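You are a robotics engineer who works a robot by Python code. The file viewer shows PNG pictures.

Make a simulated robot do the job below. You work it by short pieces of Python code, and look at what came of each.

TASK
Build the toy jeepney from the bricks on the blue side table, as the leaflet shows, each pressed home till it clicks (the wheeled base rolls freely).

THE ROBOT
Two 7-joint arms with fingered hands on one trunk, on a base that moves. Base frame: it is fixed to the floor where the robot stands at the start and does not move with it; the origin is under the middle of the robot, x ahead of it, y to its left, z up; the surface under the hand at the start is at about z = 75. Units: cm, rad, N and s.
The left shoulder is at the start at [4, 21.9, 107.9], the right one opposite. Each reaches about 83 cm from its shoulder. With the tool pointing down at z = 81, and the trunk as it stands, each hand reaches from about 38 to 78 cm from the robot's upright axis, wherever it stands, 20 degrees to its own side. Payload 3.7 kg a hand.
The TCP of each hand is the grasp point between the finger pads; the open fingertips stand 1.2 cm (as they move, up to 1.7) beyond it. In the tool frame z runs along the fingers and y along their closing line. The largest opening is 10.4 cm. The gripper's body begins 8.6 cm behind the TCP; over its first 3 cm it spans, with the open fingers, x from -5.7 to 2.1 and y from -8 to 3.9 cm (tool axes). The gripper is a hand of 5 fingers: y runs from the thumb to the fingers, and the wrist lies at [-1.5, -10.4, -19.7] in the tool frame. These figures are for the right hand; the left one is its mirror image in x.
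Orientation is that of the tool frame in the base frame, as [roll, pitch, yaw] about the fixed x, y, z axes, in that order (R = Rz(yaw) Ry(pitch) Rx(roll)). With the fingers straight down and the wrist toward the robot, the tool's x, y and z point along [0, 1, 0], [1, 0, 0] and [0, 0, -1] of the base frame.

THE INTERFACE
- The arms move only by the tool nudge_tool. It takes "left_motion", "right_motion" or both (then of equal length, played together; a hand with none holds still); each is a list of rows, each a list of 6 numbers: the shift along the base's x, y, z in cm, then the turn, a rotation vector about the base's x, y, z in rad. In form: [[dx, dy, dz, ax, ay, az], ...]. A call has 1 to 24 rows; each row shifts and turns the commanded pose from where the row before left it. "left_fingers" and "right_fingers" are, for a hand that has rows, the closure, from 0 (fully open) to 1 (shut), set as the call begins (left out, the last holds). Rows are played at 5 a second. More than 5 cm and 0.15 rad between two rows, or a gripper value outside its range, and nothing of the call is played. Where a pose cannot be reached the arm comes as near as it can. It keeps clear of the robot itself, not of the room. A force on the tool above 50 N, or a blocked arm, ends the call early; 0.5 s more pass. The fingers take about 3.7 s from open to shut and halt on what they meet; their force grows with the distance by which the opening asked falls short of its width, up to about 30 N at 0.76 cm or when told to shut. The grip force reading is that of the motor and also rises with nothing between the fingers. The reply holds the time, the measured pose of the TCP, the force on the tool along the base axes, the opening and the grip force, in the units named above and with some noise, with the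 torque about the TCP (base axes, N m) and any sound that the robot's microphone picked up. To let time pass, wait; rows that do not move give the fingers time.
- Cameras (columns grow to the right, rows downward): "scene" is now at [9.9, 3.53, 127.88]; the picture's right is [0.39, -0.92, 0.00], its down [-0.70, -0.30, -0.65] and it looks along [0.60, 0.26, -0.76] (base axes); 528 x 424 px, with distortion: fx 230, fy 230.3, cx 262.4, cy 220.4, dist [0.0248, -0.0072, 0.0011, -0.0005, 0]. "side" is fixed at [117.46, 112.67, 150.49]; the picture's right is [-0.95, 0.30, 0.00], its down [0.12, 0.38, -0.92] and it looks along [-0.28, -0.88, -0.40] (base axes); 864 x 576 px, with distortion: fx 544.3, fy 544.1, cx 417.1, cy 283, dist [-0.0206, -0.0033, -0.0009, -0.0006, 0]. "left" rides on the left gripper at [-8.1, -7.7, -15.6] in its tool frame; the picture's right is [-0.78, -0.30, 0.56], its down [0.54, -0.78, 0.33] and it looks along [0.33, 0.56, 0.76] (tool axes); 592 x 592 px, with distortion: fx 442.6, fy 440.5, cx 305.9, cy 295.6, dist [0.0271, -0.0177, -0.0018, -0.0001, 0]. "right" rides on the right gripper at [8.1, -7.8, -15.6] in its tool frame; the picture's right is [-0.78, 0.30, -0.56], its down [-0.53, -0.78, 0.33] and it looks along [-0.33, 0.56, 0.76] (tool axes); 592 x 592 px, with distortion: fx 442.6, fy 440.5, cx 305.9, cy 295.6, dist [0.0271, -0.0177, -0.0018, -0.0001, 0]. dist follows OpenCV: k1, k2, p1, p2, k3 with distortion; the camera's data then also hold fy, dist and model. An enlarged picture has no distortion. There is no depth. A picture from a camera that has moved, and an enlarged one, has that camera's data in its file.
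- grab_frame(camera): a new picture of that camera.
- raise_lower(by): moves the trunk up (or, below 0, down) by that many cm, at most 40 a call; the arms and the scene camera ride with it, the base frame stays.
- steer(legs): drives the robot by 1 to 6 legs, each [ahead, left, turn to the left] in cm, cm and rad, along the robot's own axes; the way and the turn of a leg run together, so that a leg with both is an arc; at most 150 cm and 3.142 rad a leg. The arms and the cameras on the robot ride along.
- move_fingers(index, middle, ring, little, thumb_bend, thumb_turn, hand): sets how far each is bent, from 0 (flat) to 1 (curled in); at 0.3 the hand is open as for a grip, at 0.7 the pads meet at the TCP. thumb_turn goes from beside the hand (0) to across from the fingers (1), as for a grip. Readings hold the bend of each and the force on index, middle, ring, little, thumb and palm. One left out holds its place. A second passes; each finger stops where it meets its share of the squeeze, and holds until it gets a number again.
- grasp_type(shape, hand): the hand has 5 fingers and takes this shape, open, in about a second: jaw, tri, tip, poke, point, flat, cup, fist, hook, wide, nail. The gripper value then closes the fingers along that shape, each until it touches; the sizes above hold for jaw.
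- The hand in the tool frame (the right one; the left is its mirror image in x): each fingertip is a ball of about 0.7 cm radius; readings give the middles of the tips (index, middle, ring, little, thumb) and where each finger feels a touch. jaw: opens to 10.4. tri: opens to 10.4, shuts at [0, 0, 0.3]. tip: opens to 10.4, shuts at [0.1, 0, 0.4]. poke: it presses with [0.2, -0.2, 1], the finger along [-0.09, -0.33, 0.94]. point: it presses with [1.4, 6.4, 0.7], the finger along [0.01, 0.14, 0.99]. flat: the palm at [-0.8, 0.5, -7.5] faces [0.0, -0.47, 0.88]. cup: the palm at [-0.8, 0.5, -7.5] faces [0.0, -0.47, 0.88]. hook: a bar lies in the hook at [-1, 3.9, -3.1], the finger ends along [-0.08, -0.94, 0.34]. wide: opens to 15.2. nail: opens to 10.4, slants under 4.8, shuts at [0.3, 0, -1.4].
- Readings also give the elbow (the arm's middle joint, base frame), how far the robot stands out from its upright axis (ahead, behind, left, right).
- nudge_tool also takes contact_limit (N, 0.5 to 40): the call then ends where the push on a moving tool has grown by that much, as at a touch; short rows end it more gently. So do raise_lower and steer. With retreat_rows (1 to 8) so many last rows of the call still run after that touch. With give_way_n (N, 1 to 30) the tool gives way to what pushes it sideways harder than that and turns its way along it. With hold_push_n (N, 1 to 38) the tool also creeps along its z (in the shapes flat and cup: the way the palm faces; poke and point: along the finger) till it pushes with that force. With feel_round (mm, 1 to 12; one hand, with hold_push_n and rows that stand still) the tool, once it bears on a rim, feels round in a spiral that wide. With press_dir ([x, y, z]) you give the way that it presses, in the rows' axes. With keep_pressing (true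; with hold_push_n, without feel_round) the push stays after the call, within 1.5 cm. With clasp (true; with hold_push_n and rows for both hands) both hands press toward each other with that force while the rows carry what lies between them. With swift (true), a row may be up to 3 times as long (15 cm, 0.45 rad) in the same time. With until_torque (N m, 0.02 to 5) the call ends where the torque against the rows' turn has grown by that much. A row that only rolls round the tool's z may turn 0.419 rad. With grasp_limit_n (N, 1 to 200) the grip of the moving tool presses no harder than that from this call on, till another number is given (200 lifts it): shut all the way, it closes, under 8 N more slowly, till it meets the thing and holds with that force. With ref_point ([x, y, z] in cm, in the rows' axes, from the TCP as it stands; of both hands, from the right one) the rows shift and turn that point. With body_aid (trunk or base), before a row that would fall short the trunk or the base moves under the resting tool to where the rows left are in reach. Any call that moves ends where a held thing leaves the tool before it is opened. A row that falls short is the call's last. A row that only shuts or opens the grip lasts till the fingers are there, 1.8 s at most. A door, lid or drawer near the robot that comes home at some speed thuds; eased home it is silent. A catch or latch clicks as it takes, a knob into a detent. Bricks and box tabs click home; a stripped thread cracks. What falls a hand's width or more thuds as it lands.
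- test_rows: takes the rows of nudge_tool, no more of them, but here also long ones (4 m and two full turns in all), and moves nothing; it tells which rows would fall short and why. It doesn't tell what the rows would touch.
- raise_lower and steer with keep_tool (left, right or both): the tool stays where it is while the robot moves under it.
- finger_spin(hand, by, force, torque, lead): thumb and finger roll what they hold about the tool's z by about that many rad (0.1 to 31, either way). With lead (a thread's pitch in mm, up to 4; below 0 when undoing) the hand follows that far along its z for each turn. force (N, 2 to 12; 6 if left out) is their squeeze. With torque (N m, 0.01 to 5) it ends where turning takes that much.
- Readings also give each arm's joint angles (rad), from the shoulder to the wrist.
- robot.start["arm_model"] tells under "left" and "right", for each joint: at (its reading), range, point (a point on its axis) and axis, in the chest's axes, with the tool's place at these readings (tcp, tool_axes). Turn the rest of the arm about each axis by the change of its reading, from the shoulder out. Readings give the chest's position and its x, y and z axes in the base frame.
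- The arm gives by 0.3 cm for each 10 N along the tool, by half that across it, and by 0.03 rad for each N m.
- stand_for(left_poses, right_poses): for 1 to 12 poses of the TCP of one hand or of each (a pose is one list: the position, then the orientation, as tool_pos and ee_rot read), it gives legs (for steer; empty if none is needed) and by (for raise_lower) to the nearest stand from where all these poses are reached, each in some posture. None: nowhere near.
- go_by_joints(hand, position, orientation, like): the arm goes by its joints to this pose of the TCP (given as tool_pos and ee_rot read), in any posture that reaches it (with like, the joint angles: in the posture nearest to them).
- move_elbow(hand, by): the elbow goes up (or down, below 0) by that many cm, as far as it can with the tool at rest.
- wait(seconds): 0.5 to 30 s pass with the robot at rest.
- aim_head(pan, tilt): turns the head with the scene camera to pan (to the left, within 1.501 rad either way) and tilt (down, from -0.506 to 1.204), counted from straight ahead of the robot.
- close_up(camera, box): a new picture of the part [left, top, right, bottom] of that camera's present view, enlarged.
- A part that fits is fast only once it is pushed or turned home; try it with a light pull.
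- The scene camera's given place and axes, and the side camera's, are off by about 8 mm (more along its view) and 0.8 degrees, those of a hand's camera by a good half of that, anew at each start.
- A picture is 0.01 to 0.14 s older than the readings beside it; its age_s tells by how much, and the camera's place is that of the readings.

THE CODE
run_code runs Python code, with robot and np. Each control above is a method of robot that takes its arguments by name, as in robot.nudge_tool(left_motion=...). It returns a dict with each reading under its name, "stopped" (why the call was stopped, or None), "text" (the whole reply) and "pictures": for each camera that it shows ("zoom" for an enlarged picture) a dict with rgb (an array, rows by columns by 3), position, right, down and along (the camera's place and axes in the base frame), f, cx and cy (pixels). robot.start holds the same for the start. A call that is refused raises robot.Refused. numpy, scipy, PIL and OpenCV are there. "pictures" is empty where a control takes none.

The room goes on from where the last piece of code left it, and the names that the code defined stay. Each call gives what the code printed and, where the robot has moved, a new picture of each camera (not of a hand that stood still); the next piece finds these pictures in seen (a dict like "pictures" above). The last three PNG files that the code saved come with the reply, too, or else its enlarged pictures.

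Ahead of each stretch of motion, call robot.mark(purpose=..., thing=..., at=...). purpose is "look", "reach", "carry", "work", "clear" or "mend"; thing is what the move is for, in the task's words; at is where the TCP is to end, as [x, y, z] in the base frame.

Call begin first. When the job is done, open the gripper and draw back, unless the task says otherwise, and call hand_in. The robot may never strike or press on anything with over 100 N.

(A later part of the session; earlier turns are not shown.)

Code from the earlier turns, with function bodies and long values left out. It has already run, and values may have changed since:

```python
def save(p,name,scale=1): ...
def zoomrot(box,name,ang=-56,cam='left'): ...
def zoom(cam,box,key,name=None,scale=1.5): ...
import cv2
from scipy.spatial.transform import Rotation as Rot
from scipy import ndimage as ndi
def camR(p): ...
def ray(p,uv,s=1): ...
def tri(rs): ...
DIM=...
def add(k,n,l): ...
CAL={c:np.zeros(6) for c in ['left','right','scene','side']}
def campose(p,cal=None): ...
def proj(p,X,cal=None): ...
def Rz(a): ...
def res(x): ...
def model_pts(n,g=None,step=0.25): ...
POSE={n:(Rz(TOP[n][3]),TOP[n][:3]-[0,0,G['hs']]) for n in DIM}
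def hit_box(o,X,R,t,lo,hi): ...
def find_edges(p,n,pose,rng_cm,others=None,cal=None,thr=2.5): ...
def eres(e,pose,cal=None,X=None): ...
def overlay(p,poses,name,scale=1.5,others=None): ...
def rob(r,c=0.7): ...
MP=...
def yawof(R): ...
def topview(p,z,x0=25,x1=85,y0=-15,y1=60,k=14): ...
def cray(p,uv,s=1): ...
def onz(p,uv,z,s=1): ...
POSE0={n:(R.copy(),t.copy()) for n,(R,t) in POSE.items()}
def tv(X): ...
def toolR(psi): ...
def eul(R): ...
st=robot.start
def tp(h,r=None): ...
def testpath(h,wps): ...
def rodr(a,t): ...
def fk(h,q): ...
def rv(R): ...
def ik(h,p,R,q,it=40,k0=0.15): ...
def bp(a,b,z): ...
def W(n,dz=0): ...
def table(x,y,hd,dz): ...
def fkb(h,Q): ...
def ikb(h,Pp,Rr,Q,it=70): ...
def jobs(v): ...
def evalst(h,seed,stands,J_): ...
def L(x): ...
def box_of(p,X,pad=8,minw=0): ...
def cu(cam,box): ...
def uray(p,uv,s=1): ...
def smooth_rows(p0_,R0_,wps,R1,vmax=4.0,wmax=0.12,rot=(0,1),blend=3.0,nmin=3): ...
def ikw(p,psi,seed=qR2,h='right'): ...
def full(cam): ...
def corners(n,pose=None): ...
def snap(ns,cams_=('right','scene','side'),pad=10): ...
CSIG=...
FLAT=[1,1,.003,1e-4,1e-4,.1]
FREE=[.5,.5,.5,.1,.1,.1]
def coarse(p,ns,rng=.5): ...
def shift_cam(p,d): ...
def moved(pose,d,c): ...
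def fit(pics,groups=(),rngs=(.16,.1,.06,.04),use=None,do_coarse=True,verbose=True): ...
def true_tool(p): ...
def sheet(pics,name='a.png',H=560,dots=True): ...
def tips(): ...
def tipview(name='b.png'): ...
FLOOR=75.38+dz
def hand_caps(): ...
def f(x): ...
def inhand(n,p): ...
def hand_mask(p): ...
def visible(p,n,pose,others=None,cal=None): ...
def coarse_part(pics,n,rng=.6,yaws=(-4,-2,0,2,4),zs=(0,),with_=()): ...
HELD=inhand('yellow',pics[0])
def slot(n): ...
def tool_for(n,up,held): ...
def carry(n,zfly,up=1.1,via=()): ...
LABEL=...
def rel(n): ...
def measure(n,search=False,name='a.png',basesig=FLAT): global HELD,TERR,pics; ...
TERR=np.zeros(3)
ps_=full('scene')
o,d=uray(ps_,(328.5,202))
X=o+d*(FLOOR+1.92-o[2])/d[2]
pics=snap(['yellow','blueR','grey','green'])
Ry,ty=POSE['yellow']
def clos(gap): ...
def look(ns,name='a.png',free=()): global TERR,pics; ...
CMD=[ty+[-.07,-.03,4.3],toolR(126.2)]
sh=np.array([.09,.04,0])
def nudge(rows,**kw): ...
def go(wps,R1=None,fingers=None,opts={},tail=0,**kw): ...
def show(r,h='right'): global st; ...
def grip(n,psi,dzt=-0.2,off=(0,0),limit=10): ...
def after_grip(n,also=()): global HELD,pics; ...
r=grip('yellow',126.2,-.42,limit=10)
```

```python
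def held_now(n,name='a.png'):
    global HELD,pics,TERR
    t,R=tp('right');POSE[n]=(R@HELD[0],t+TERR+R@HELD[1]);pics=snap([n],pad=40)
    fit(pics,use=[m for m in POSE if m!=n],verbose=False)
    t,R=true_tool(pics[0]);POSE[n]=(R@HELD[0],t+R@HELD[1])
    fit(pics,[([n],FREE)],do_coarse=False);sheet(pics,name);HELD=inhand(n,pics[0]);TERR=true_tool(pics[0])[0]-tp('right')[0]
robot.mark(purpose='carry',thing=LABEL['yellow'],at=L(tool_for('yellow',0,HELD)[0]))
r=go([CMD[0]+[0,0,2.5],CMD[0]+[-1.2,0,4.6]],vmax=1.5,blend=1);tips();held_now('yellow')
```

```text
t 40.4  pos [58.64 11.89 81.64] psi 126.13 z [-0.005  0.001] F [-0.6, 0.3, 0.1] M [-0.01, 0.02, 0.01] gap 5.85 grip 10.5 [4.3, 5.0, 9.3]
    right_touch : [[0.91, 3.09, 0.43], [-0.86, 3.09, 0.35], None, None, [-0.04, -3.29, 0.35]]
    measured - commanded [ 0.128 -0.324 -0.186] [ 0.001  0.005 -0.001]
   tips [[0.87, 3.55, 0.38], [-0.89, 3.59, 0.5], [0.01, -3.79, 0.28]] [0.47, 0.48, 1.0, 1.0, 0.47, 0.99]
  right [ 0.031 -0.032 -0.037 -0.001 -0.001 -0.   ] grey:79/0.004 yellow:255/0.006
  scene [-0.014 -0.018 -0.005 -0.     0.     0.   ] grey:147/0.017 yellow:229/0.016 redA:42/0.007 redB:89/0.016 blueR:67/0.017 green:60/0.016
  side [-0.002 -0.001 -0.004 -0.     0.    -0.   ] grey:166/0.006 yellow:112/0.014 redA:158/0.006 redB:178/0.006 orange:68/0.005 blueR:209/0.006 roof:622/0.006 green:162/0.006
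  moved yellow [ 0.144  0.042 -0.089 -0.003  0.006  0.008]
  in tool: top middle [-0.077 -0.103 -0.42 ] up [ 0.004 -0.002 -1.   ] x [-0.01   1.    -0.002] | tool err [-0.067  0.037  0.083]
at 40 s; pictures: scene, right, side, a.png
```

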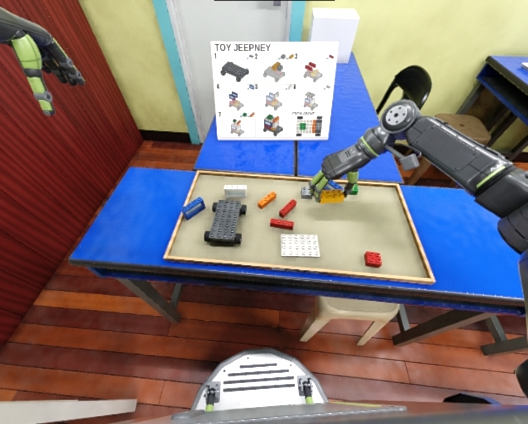

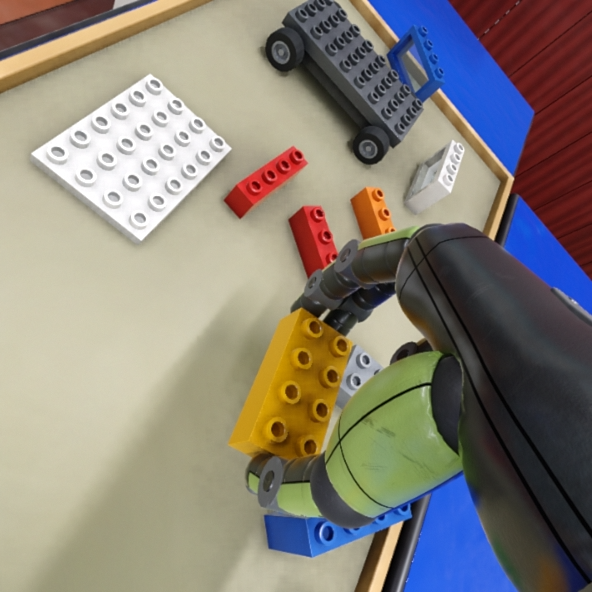

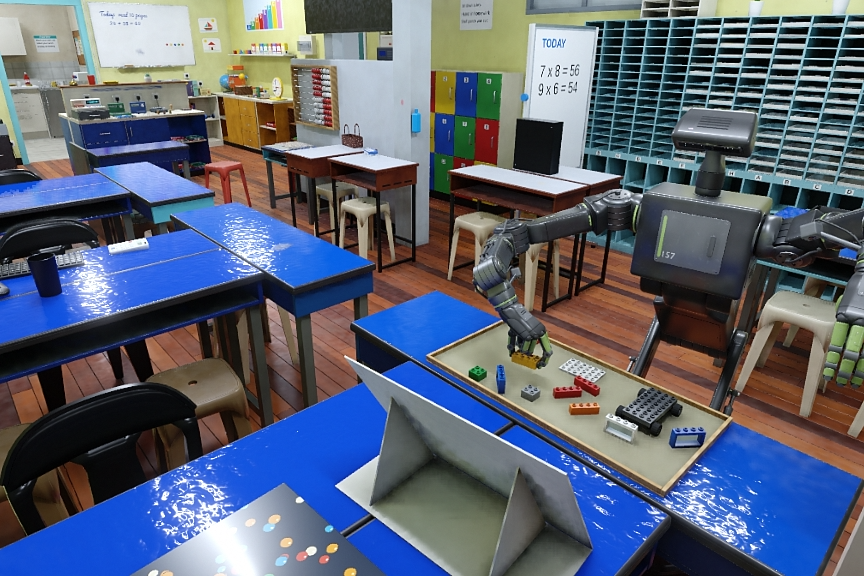

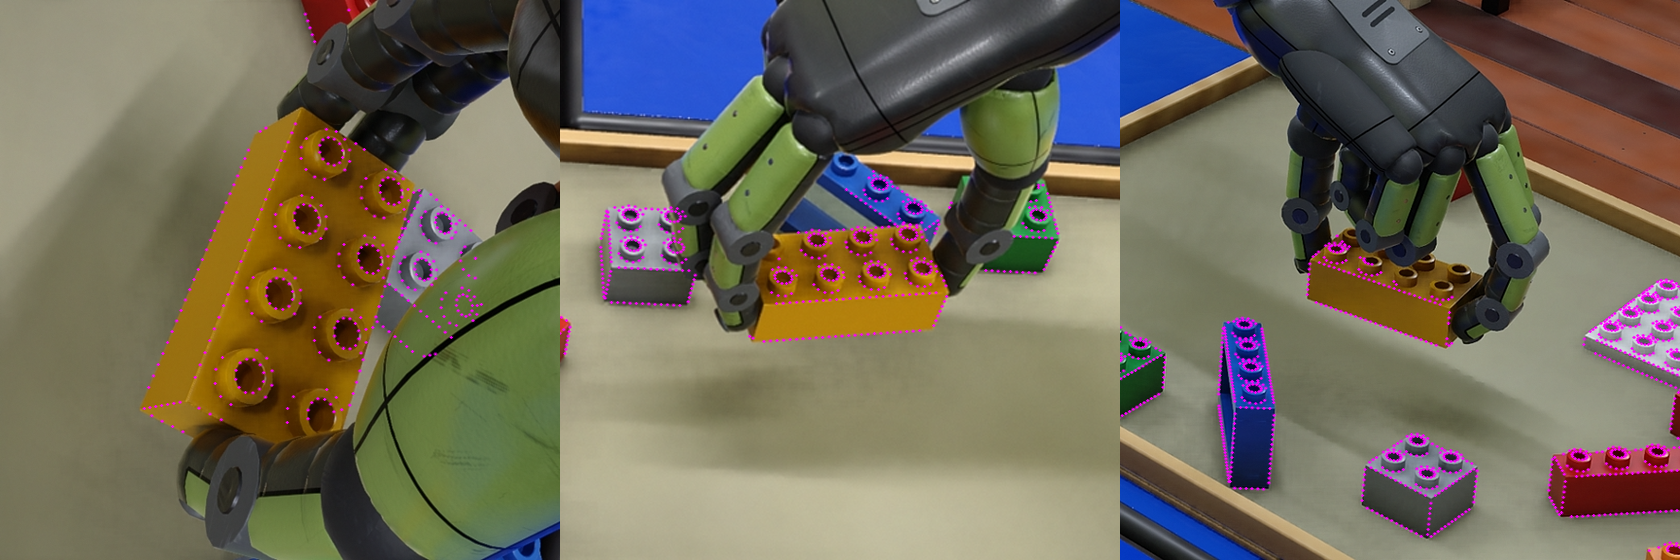

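```python
def find_edges(p,n,pose,rng_cm,others=None,cal=None,thr=2.0):
    if '_s' not in p: p['_s']=cv2.GaussianBlur(np.sqrt(np.asarray(p['rgb'],np.float32)+4)*16,(0,0),1.0)
    X,T,N1,N2,K=MP[n];R,t=pose;idx=np.where(visible(p,n,pose,others,cal))[0]
    if len(idx)==0: return None
    Wp=X[idx]@R.T+t;uv=proj(p,Wp,cal);tt=proj(p,Wp+0.01*T[idx]@R.T,cal)-uv;tt/=np.linalg.norm(tt,axis=1)[:,None];nn=np.c_[-tt[:,1],tt[:,0]]
    o,Rc=campose(p,cal);ppc=p['f']/((t-o)@Rc[:,2]);rng=max(1.8,rng_cm*ppc)
    ss=np.arange(-rng-1.5,rng+1.51,0.5);pts=(uv[:,None,:]+ss[None,:,None]*nn[:,None,:])
    prof=np.mean([cv2.remap(p['_s'],*(pts+a*tt[:,None]).astype(np.float32).transpose(2,0,1).copy(),cv2.INTER_CUBIC) for a in(-1,0,1)],0)
    g=np.linalg.norm(prof[:,2:]-prof[:,:-2],axis=2);g=ndi.convolve1d(g,[.25,.5,.25],axis=1);sm=ss[1:-1]
    pk=np.zeros_like(g,bool);pk[:,1:-1]=(g[:,1:-1]>=g[:,:-2])&(g[:,1:-1]>=g[:,2:])
    sc=g*pk*np.exp(-0.5*(sm/rng)**2);b=np.clip(sc.argmax(1),1,len(sm)-2);ar=np.arange(len(b));good=sc[ar,b]>thr
    den=g[ar,b-1]-2*g[ar,b]+g[ar,b+1];sub=np.clip(.5*(g[ar,b-1]-g[ar,b+1])/np.minimum(den,-1e-6),-.5,.5)*.5
    return dict(p=p,n=n,idx=idx[good],uv=(uv+(sm[b]+sub)[:,None]*nn)[good],nn=nn[good],ppc=ppc,w=(np.clip(g[ar,b]/8,.3,1)*np.where(K[idx]<=2,1.6,.8))[good])
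def fit(pics,groups=(),rngs=(.2,.14,.1,.08,.06,.05,.05),use=None,do_coarse=True,verbose=True):
    global COV
    use=use or list(POSE);nG=len(groups);N=6*(nG+len(pics));acc=np.zeros(N)
    for i,p in enumerate(pics):
        if 'acc' not in p: p['acc']=np.zeros(6);shift_cam(p,np.zeros(6))
        if do_coarse and p['cam']!='side':
            c=coarse(p,use if do_coarse is True else do_coarse,.4)
            if c is not None: d=np.array([0,0,0,c[1]/p['f'],-c[0]/p['f'],0]);shift_cam(p,d);p['acc']=p['acc']+d
        acc[6*(nG+i):][:6]=p['acc']
    sig=np.concatenate([g[1] for g in groups]+[CSIG[p['cam']] for p in pics]);gi={n:k_ for k_,g in enumerate(groups) for n in g[0]}
    for rg in rngs:
        E=[(i,e) for i,p in enumerate(pics) for n in use for e in[find_edges(p,n,POSE[n],rg)] if e and len(e['idx'])>8]
        if not E: return
        cen=[POSE[g[0][0]][1].copy() for g in groups];Js=[];rs=[];ws=[];cs=[]
        for i,e in E:
            n=e['n'];r0=eres(e,POSE[n]);J=np.zeros((len(r0),N));k_=max(1,e['ppc']/35)
            for a in range(6):
                d=np.zeros(6);d[a]=1e-5;q=dict(pics[i]);shift_cam(q,d);J[:,6*(nG+i)+a]=(eres(dict(e,p=q),POSE[n])-r0)/1e-5
                if n in gi: J[:,6*gi[n]+a]=(eres(e,moved(POSE[n],d,cen[gi[n]]))-r0)/1e-5
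            Js.append(J/k_);rs.append(r0/k_);ws.append(e['w']/1.5);cs.append(np.full(len(r0),max(.8,rg*e['ppc']*.35/k_)))
        J=np.concatenate(Js);r0=np.concatenate(rs);w0=np.concatenate(ws)**2;c=np.concatenate(cs);x=np.zeros(N)
        for it in range(8):
            w=w0/(1+((r0+J@x)/c)**2) if it else w0
            Hh=J.T@(J*w[:,None])+np.diag(1/sig**2);x=np.linalg.solve(Hh,-J.T@(w*r0)-acc/sig**2)
        acc+=x;COV=np.linalg.inv(Hh)
        for k_,(ns,sg) in enumerate(groups):
            for n in ns: POSE[n]=moved(POSE[n],x[6*k_:6*k_+6],cen[k_])
        for i,p in enumerate(pics): shift_cam(p,x[6*(nG+i):][:6]);p['acc']=acc[6*(nG+i):][:6].copy()
    if verbose:
        for i,p in enumerate(pics):
            print(' ',p['cam'],p['acc'],' '.join(f"{e['n']}:{len(e['idx'])}/{np.median(np.abs(eres(e,POSE[e['n']])))/e['ppc']:.3f}" for j,e in E if j==i))
        for k_,g in enumerate(groups): print('  moved',g[0][0],acc[6*k_:6*k_+6])
for i in range(3):
    HELD=moved(HELD,np.r_[np.random.randn(3)*.06,np.random.randn(3)*.01],HELD[1]);held_now('yellow');print(POSE['yellow'][1],np.sqrt(np.diag(COV))[:6])
```

```text
right [ 0.128 -0.112 -0.043 -0.    -0.003 -0.   ] grey:75/0.005 yellow:253/0.006
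  scene [-0.087 -0.08  -0.052 -0.001  0.001 -0.   ] grey:148/0.017 yellow:227/0.015 redA:43/0.006 redB:104/0.013 blueR:63/0.018 green:60/0.013
  side [-0.005 -0.001  0.001  0.    -0.     0.   ] grey:164/0.006 yellow:113/0.009 redA:157/0.010 redB:172/0.008 orange:80/0.007 blueR:207/0.008 roof:616/0.009 green:162/0.009
  moved yellow [-0.025 -0.164  0.018  0.     0.013 -0.   ]
  in tool: top middle [-0.082 -0.103 -0.414] up [ 0.002 -0.005 -1.   ] x [-0.009  1.    -0.005] | tool err [-0.06   0.047  0.105]
[58.71  11.903 82.158] [0.008 0.009 0.008 0.003 0.003 0.002]
  right [ 0.126 -0.105 -0.036 -0.    -0.003 -0.   ] grey:77/0.006 yellow:253/0.006
  scene [-0.088 -0.079 -0.05  -0.001  0.001 -0.   ] grey:148/0.018 yellow:227/0.015 redA:43/0.006 redB:103/0.013 blueR:62/0.017 green:60/0.013
  side [-0.005 -0.001  0.001  0.    -0.     0.   ] grey:164/0.006 yellow:113/0.009 redA:158/0.010 redB:172/0.007 orange:79/0.007 blueR:207/0.008 roof:614/0.009 green:162/0.009
  moved yellow [ 0.06  -0.125  0.055 -0.002 -0.005 -0.009]
  in tool: top middle [-0.08  -0.106 -0.42 ] up [ 0.002 -0.004 -1.   ] x [-0.01   1.    -0.004] | tool err [-0.06   0.052  0.098]
[58.71  11.904 82.158] [0.008 0.009 0.008 0.003 0.003 0.002]
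  right [ 0.131 -0.111 -0.038 -0.    -0.004 -0.   ] grey:77/0.005 yellow:254/0.006
  scene [-0.082 -0.078 -0.059 -0.001  0.001 -0.   ] grey:142/0.016 yellow:226/0.015 redA:42/0.008 redB:89/0.011 blueR:64/0.017 green:61/0.015
  side [-0.005 -0.001  0.001  0.    -0.     0.   ] grey:165/0.006 yellow:112/0.008 redA:148/0.010 redB:172/0.008 orange:74/0.007 blueR:207/0.008 roof:594/0.009 green:162/0.009
  moved yellow [-0.031 -0.022  0.085 -0.001 -0.009 -0.004]
  in tool: top middle [-0.079 -0.105 -0.418] up [ 0.002 -0.004 -1.   ] x [-0.009  1.    -0.004] | tool err [-0.059  0.051  0.1  ]
[58.71  11.904 82.158] [0.008 0.01  0.008 0.003 0.003 0.002]
at 40 s; pictures: a.png
```

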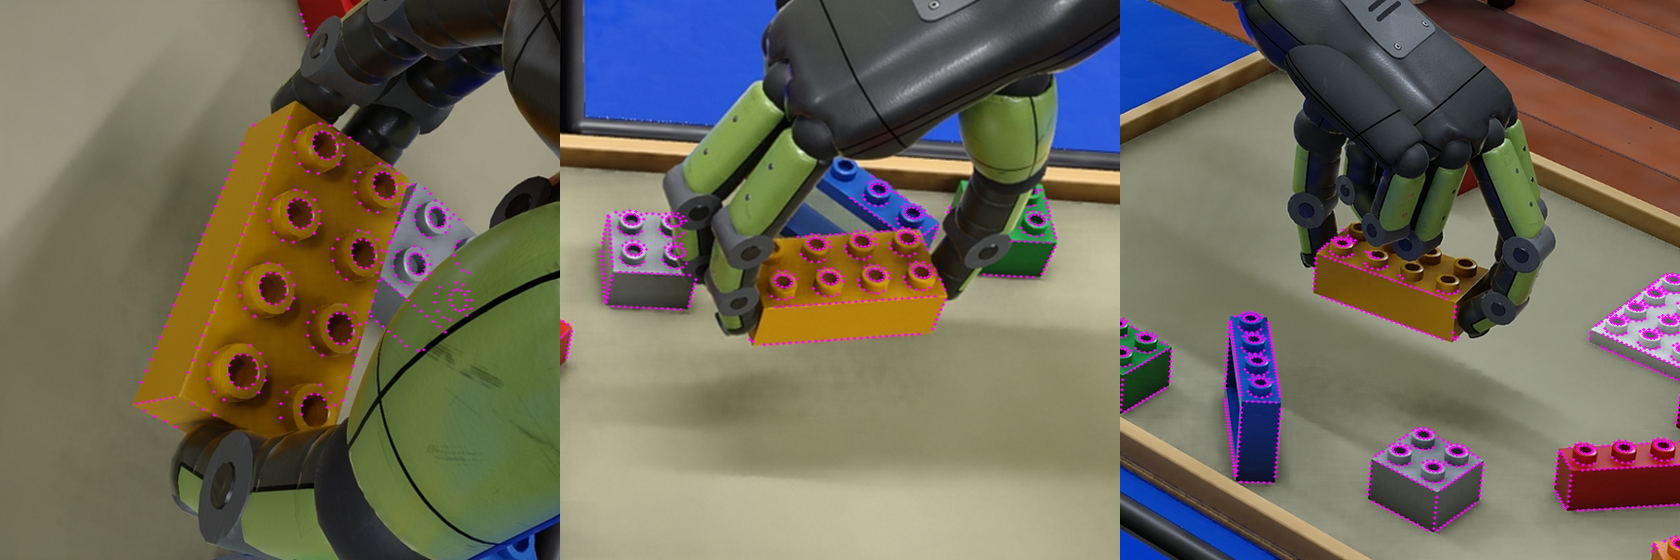

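```python
def cmd_for(n,up,gain=1.):
    R,t=slot(n);Rb_,tb_=POSE[n];D=Rot.from_rotvec(rv(R@Rb_.T)*gain).as_matrix();tt=tp('right')[0]+TERR
    return CMD[0]+(t+[0,0,up]+D@(tt-tb_)-tt),D@CMD[1]
def carry(n,zfly,up=1.0,via=(),lift=True,**kw):
    p1,R1=cmd_for(n,up);p=CMD[0];robot.mark(purpose='carry',thing=LABEL[n],at=L(p1-[0,0,up]))
    return go(([[p[0],p[1],zfly]] if lift else [])+[*via,[p1[0],p1[1],zfly],p1],R1,**{**dict(rot=(.12,.9),blend=4,vmax=3.0),**kw})
r=carry('yellow',83.5,lift=False,via=[[52,20,83.5]]);tips()
if not r['stopped']: e,w=measure('yellow',True)
```

```text
t 44.2  pos [40.81 34.17 81.29] psi 115.30 z [ 0.001 -0.002] F [-0.9, 0.2, 0.0] M [0.01, -0.02, 0.02] gap 5.85 grip 9.4 [4.3, 5.1, 9.3]
    right_touch : [[0.81, 3.11, 0.46], [-0.91, 3.07, 0.43], None, None, [0.06, -3.31, 0.3]]
    measured - commanded [ 0.009 -0.316 -0.162] [ 0.001  0.005 -0.001]
   tips [[0.87, 3.55, 0.38], [-0.89, 3.59, 0.5], [0.01, -3.79, 0.28]] [0.47, 0.48, 1.0, 1.0, 0.47, 0.99]
  coarse base (0, array([ 0.02, -0.04,  0.  ]))
  coarse yellow (0, array([-0.06,  0.  ,  0.15]))
  right [-0.002  0.013 -0.001  0.003  0.     0.001] base:452/0.010 yellow:249/0.006 blueL:49/0.014
  scene [-0.054 -0.138 -0.045 -0.002  0.    -0.   ] base:542/0.009 yellow:253/0.011 orange:100/0.011 blueL:172/0.014 ws:17/0.011
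  side [-0.001 -0.001 -0.002  0.    -0.     0.   ] base:323/0.009 yellow:109/0.007 redA:143/0.008 redB:16/0.003 orange:114/0.007 blueL:211/0.006 ws:206/0.008 roof:408/0.009
  moved base [-0.     0.002 -0.    -0.     0.    -0.   ]
  moved yellow [ 0.     0.067 -0.058 -0.003 -0.007 -0.001]
  in tool: top middle [-0.055 -0.022 -0.502] up [ 0.007  0.001 -1.   ] x [-0.011  1.     0.001] | tool err [-0.034  0.031  0.01 ]
  yellow off its place (along, across, up) [-0.108  0.102  1.018] turn deg [-0.009 -0.332 -0.072] | base [39.534 33.49  78.864] 24.81
at 44 s; pictures: scene, right, side, a.png
```

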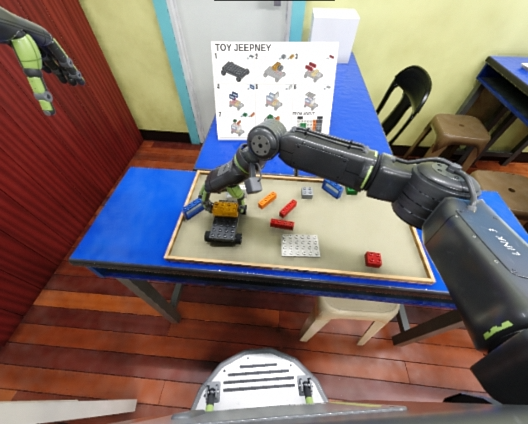

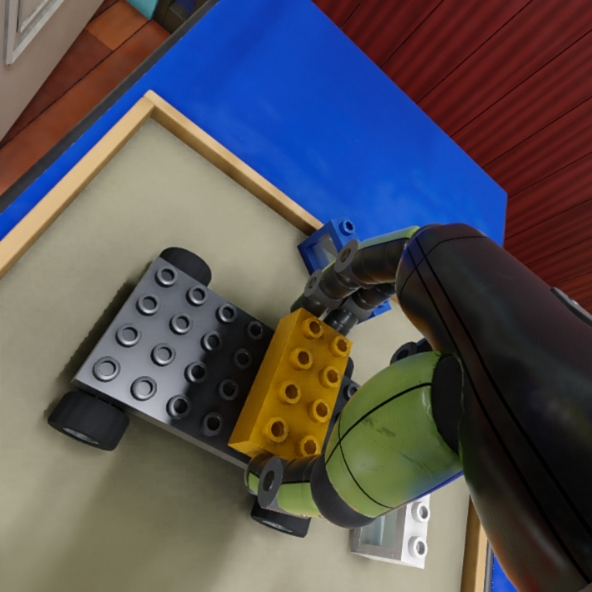

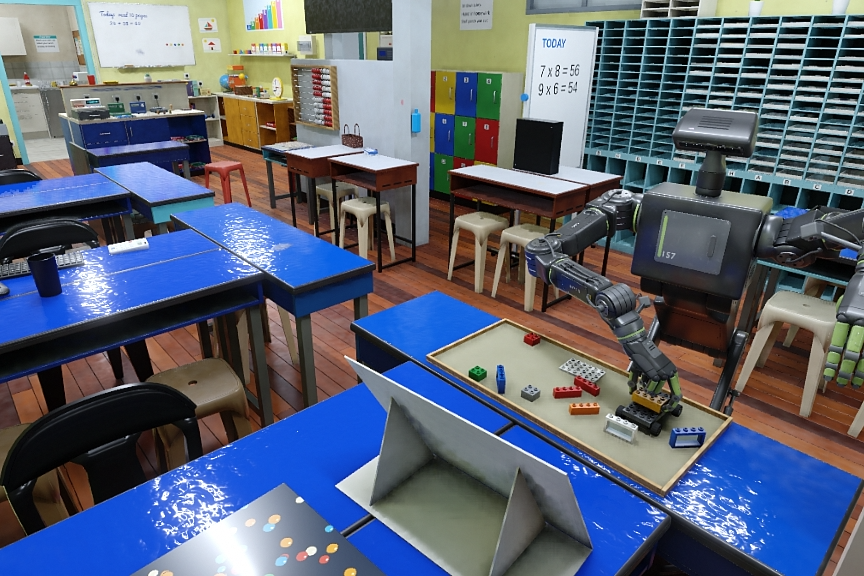

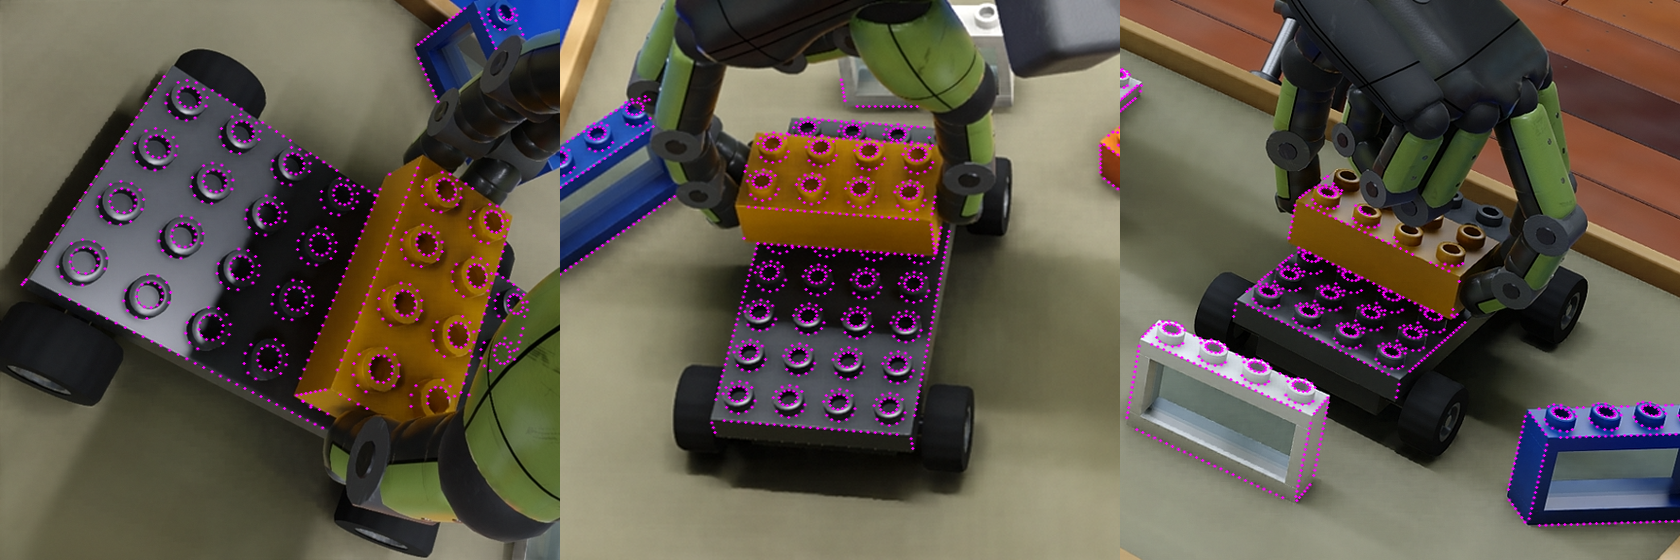

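```python
def lower(n,up,rot=True,k=3,**kw):
    p1,R1=cmd_for(n,up,1. if rot else 0.);d=p1-CMD[0];w=rv(R1@CMD[1].T)
    if not rot:   # aim the underside
        d[:2]+=(POSE[n][0][:2,2]-slot(n)[0][:2,2])*DIM[n][2]
    rows=[np.r_[d[:2]*a,d[2]/k,w*a] for a in([.6,.4]+[0]*(k-2))]
    return nudge(rows,**kw)
r=lower('yellow',.55,rot=False);e,w=measure('yellow')
```

```text
t 45.1  pos [41.04 34.28 80.9 ] psi 115.30 z [ 0.001 -0.002] F [-0.4, 0.1, -0.6] M [0.01, -0.01, 0.01] gap 5.85 grip 9.9 [4.3, 5.1, 9.3]
    right_touch : [[0.94, 3.07, 0.37], [-0.87, 3.09, 0.44], None, None, [-0.01, -3.32, 0.32]]
    measured - commanded [ 0.098 -0.158 -0.084] [ 0.001  0.005 -0.001]
  right [-0.091 -0.007 -0.044  0.004 -0.002  0.002] base:467/0.010 yellow:252/0.006 blueL:58/0.016
  scene [-0.061 -0.136 -0.031 -0.002  0.    -0.   ] base:545/0.008 yellow:262/0.012 orange:100/0.010 blueL:171/0.014 ws:18/0.013
  side [-0.001 -0.001 -0.002  0.    -0.     0.   ] base:266/0.007 yellow:102/0.008 redA:144/0.009 redB:16/0.004 orange:115/0.007 blueL:212/0.005 ws:206/0.008 roof:408/0.009
  moved base [-0.     0.003 -0.    -0.     0.    -0.   ]
  moved yellow [ 0.036 -0.028 -0.015  0.001 -0.002  0.001]
  in tool: top middle [-0.073 -0.066 -0.483] up [ 0.009 -0.    -1.   ] x [-0.01  1.   -0.  ] | tool err [-0.15  -0.065 -0.027]
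  yellow off its place (along, across, up) [0.019 0.025 0.572] turn deg [ 0.022 -0.285  0.007] | base [39.536 33.49  78.864] 24.81
at 45 s; pictures: scene, right, side, a.png
```

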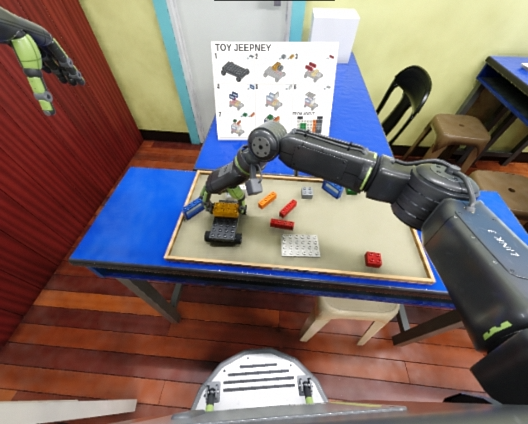

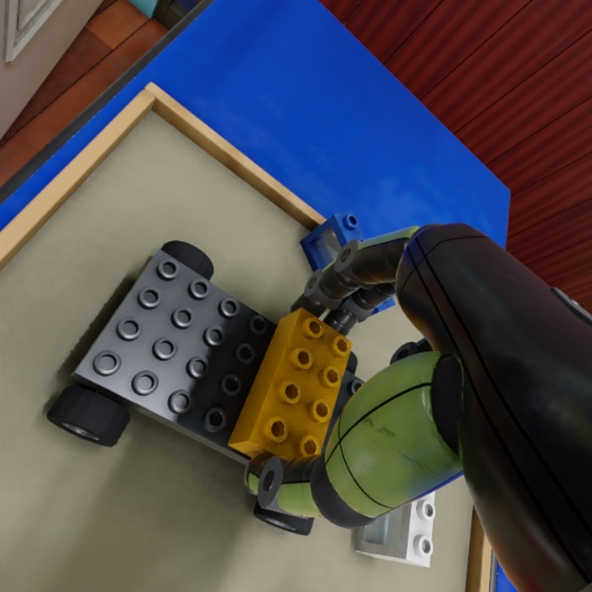

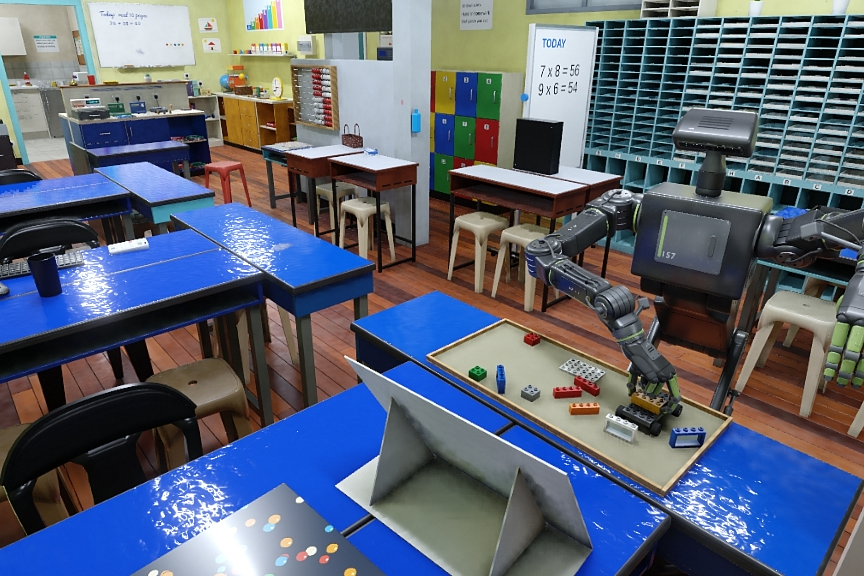

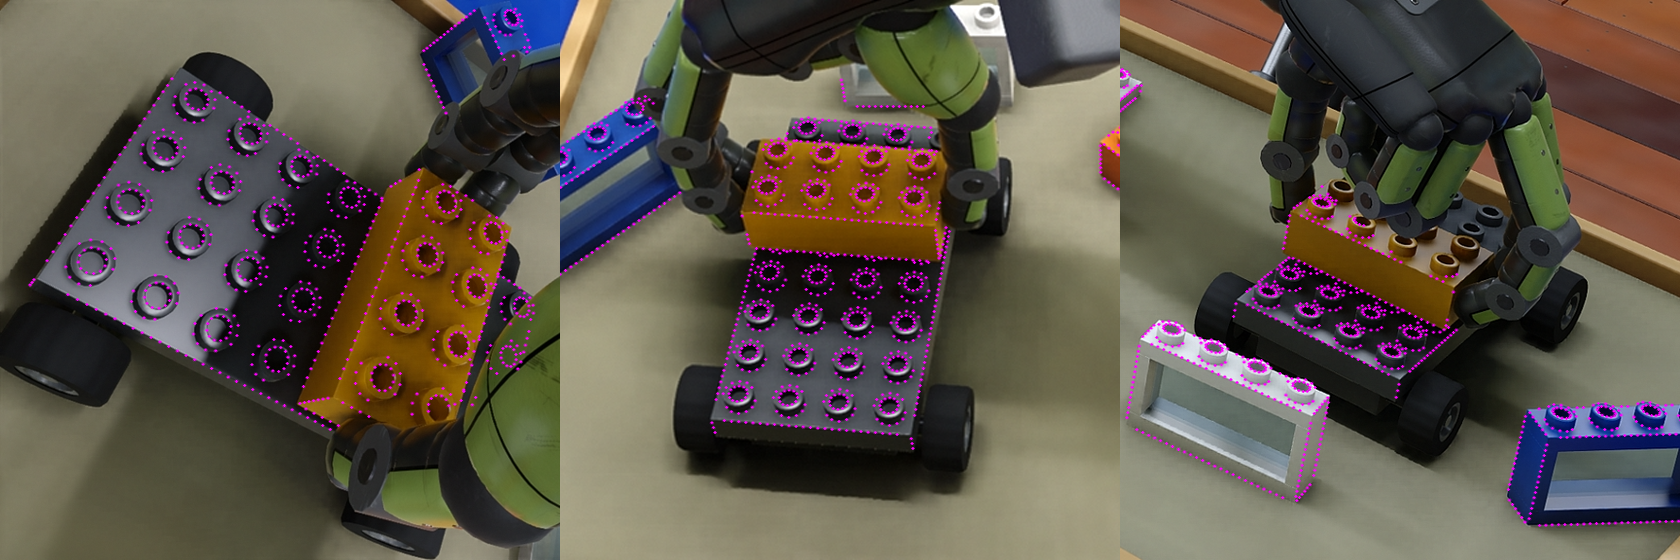

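```python
def press(n,extra,e,step=.15,**kw):
    d=e[2]+extra;k=max(2,int(np.ceil(d/step)));c=-POSE['base'][0]@[e[0],e[1],0]
    robot.mark(purpose='work',thing=LABEL[n],at=L(CMD[0]+c-[0,0,e[2]]))
    return nudge([np.r_[c[:2]*(i==0),-d/k,0,0,0] for i in range(k)]+[[0]*6]*2,**kw)
r=press('yellow',.3,e);tips();e,w=measure('yellow',True)
```

```text
t 46.8  pos [41.01 34.17 80.52] psi 115.36 z [0.003 0.002] F [0.0, -0.68, 9.84] M [-0.05, 0.02, 0.0] gap 5.8 grip 9.9 [4.3, 5.1, 10.3]
    right_touch : [[0.87, 3.13, 0.41], [-0.89, 3.14, 0.34], None, None, [0.01, -3.28, 0.34]]
    measured - commanded [ 0.075 -0.238  0.409] [ 0.006  0.003 -0.   ]
   tips [[0.87, 3.55, 0.38], [-0.89, 3.59, 0.5], [0.01, -3.79, 0.28]] [0.48, 0.48, 1.0, 1.0, 0.47, 1.0]
  coarse base (0, array([-0.04, -0.04,  0.  ]))
  coarse yellow (0, array([-0.06,  0.  ,  0.15]))
  right [-0.043  0.045  0.025  0.004 -0.002  0.   ] base:451/0.010 yellow:251/0.006 blueL:57/0.014
  scene [-0.039 -0.149 -0.049 -0.002  0.     0.   ] base:543/0.008 yellow:259/0.012 orange:101/0.010 blueL:176/0.014 ws:12/0.019
  side [-0.001 -0.001 -0.002  0.    -0.     0.   ] base:256/0.007 yellow:91/0.010 redA:143/0.008 redB:16/0.003 orange:115/0.008 blueL:211/0.005 ws:206/0.008 roof:407/0.009
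  moved base [-0.     0.001 -0.    -0.     0.    -0.   ]
  moved yellow [-0.024  0.021  0.034 -0.004 -0.003 -0.002]
  in tool: top middle [-0.01  -0.01  -0.657] up [ 0.009  0.004 -1.   ] x [-0.011  1.     0.004] | tool err [-0.065 -0.004 -0.06 ]
  yellow off its place (along, across, up) [0.014 0.005 0.334] turn deg [-0.055 -0.605  0.003] | base [39.515 33.484 78.863] 24.85
at 47 s; pictures: scene, right, side, a.png
```

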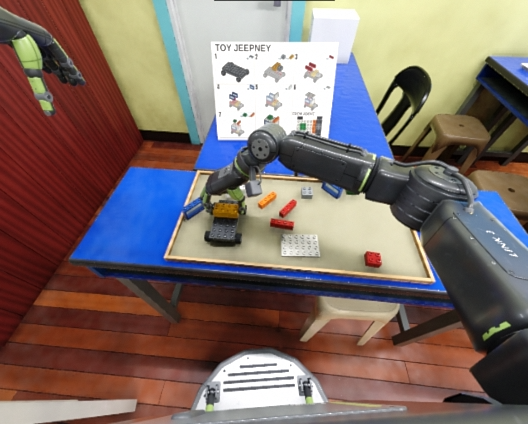

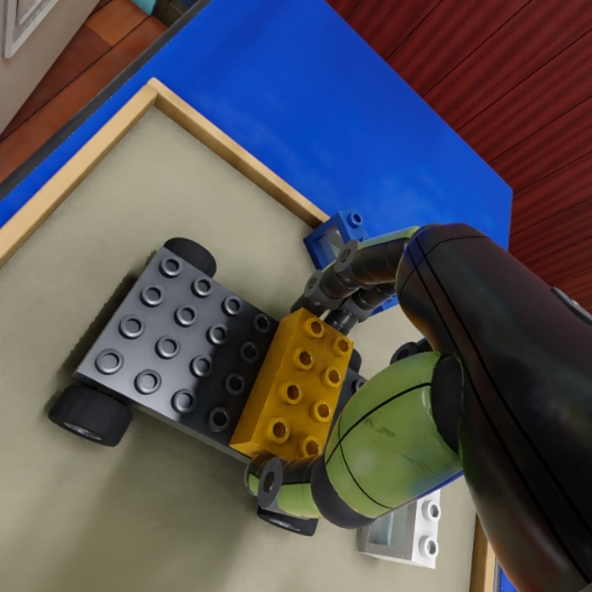

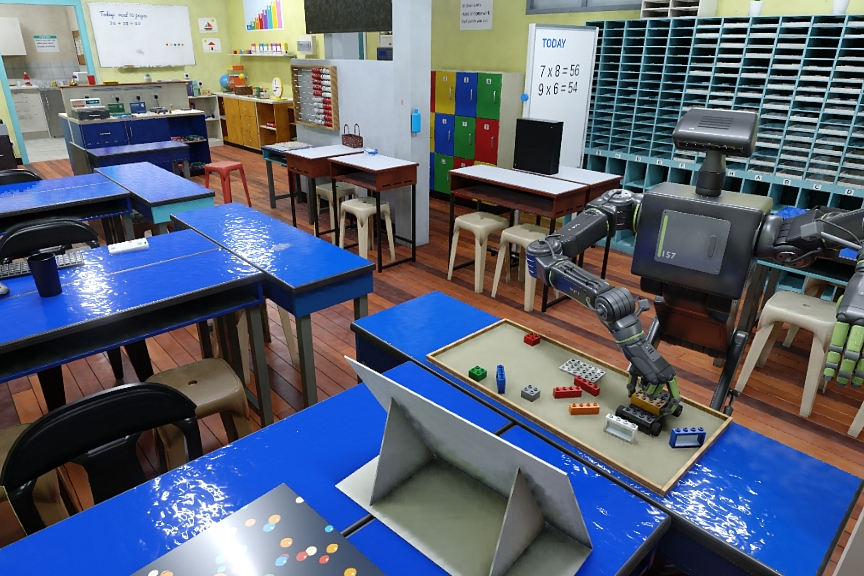

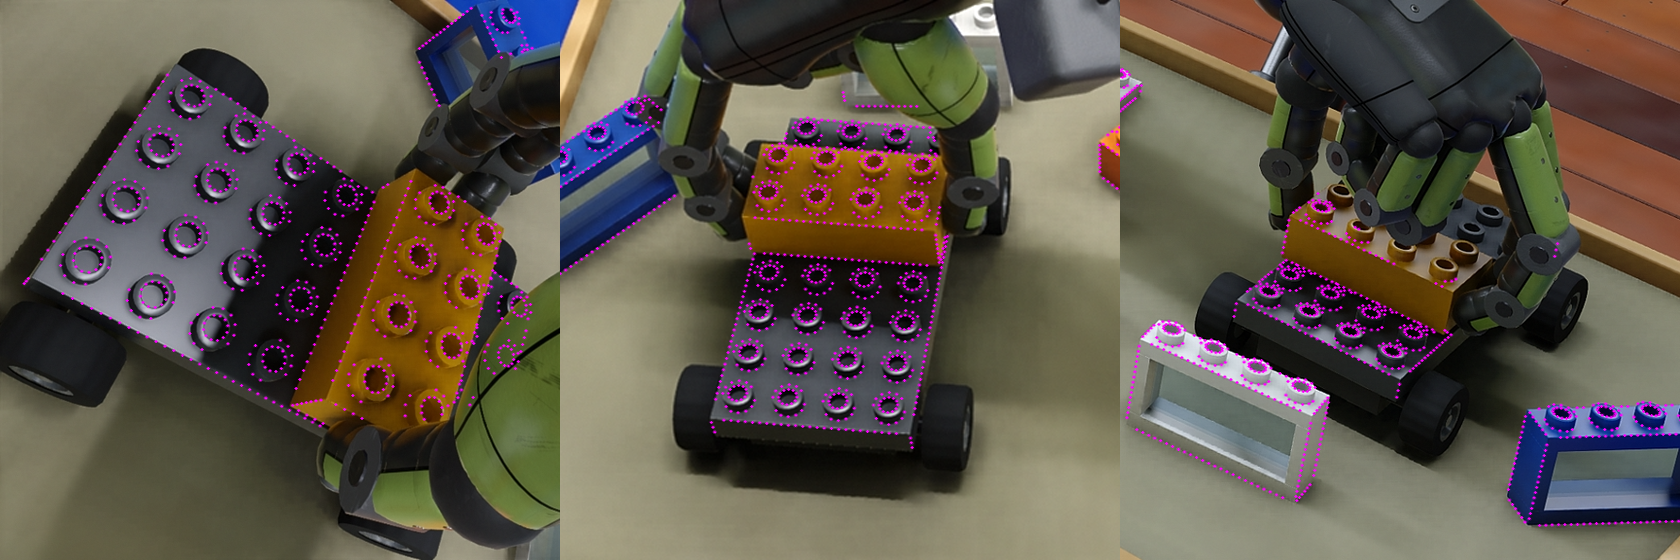

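```python
r=nudge([[0]*6]+[[0,0,-.14,0,0,0]]*5+[[0]*6]*2,right_fingers=1.0,grasp_limit_n=18);tips();e,w=measure('yellow',True)
```

```text
t 48.5  pos [40.99 34.33 80.42] psi 115.24 z [0.005 0.005] F [0.72, -2.35, 20.05] M [-0.05, -0.03, -0.05] gap 5.72 grip 17.3 [7.6, 9.0, 19.5]
    right_touch : [[0.93, 3.01, 0.43], [-0.92, 3.07, 0.46], None, None, [0.05, -3.29, 0.32]]
    measured - commanded [ 0.055 -0.078  1.009] [ 0.009  0.001 -0.002]
   tips [[0.94, 3.39, 0.4], [-0.84, 3.55, 0.4], [0.01, -3.79, 0.28]] [0.48, 0.49, 1.0, 1.0, 0.47, 1.0]
  coarse base (0, array([0.08, 0.02, 0.  ]))
  coarse yellow (0, array([ 0.18, -0.18,  0.  ]))
  right [-0.045 -0.034  0.046  0.003 -0.001  0.001] base:451/0.011 yellow:245/0.006 blueL:57/0.016
  scene [-0.026 -0.14  -0.04  -0.002  0.    -0.   ] base:544/0.009 yellow:257/0.011 orange:103/0.011 blueL:174/0.014 ws:12/0.013
  side [-0.001 -0.001 -0.002  0.    -0.     0.   ] base:257/0.008 yellow:94/0.009 redA:144/0.008 redB:16/0.003 orange:115/0.007 blueL:211/0.005 ws:207/0.008 roof:407/0.009
  moved base [-0.     0.003 -0.    -0.     0.    -0.   ]
  moved yellow [-0.036  0.013  0.066  0.    -0.001  0.004]
  in tool: top middle [-0.072 -0.226 -0.715] up [ 0.01   0.004 -1.   ] x [-0.007  1.     0.004] | tool err [-0.116  0.042 -0.05 ]
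  yellow off its place (along, across, up) [0.017 0.007 0.303] turn deg [ 0.069 -0.819  0.073] | base [39.594 33.522 78.863] 24.87
at 49 s; pictures: scene, side, a.png
```

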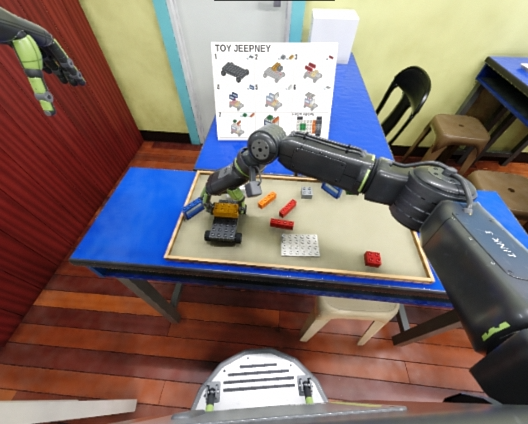

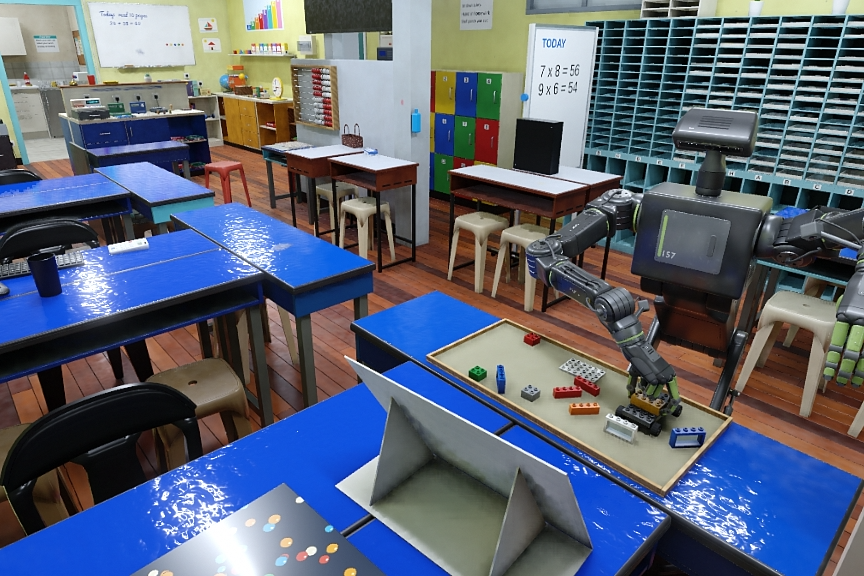

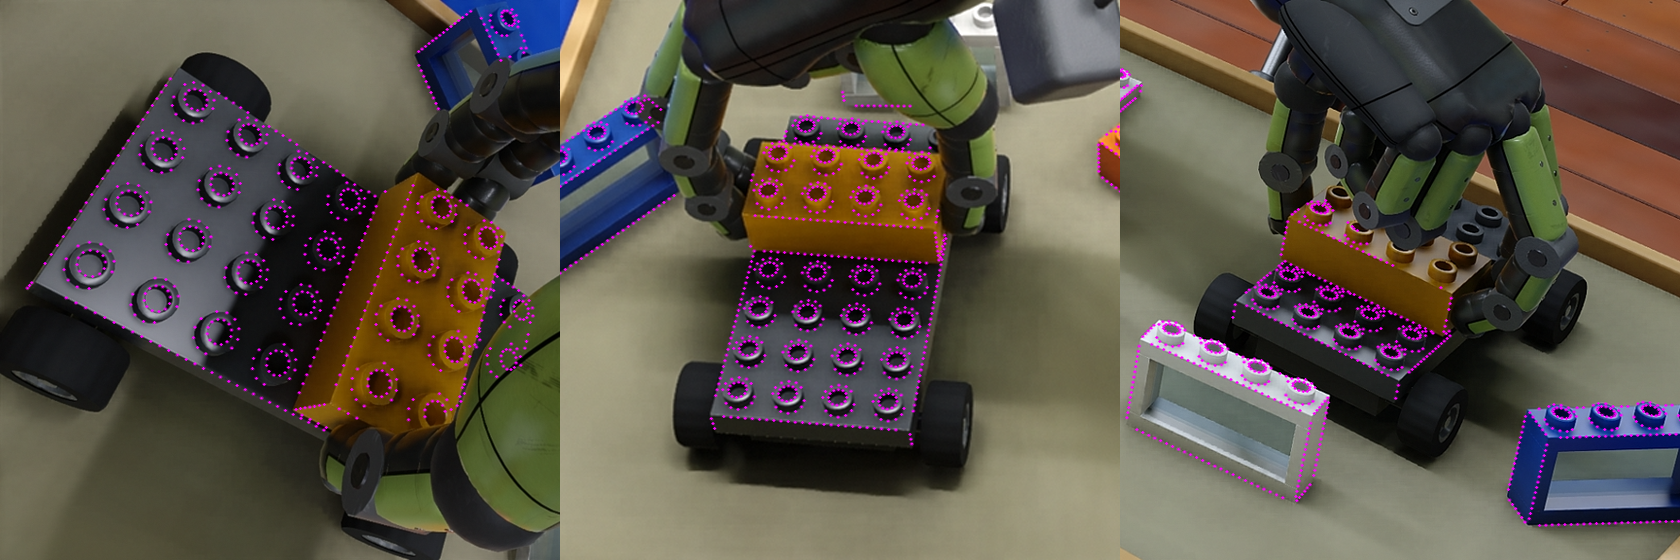

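```python
r=nudge([[0,-.015,-.14,0,0,0]]*5+[[0]*6]*2,right_fingers=1.0,grasp_limit_n=24);tips();e,w=measure('yellow',True)
```

```text
t 50.0  pos [40.92 34.38 80.09] psi 115.24 z [0.007 0.006] F [0.69, -1.78, 23.91] M [-0.1, -0.02, 0.0] gap 5.4 grip 24.2 [11.0, 12.5, 25.7]
    right_touch : [[0.88, 3.0, 0.32], [-0.89, 2.98, 0.31], None, None, [-0.01, -3.37, 0.25]]
    heard : click
    measured - commanded [-0.015  0.047  1.379] [ 0.01  -0.001 -0.002]
   tips [[0.9, 3.42, 0.38], [-0.91, 3.38, 0.3], [0.01, -3.79, 0.28]] [0.49, 0.5, 1.0, 1.0, 0.51, 1.0]
  coarse base (0, array([ 0.02, -0.04,  0.  ]))
  coarse yellow (0, array([ 0.18, -0.06,  0.15]))
  right [-0.145 -0.091  0.061  0.004 -0.001  0.001] base:457/0.011 yellow:237/0.007 blueL:57/0.014
  scene [-0.019 -0.173 -0.043 -0.003 -0.    -0.   ] base:538/0.009 yellow:258/0.011 orange:98/0.012 blueL:172/0.016
  side [-0.001 -0.002 -0.002  0.    -0.     0.   ] base:240/0.008 yellow:92/0.012 redA:143/0.007 redB:16/0.004 orange:114/0.008 blueL:211/0.005 ws:202/0.007 roof:412/0.009
  moved base [-0.     0.003  0.    -0.     0.    -0.001]
  moved yellow [ 0.008  0.036 -0.044 -0.002  0.006  0.   ]
  in tool: top middle [-0.237 -0.328 -0.805] up [ 0.003  0.002 -1.   ] x [-0.006  1.     0.002] | tool err [-0.229  0.016 -0.101]
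  yellow off its place (along, across, up) [0.022 0.008 0.012] turn deg [ 0.17  -0.53   0.096] | base [39.588 33.518 78.862] 24.86
at 50 s; pictures: scene, right, side, a.png
```

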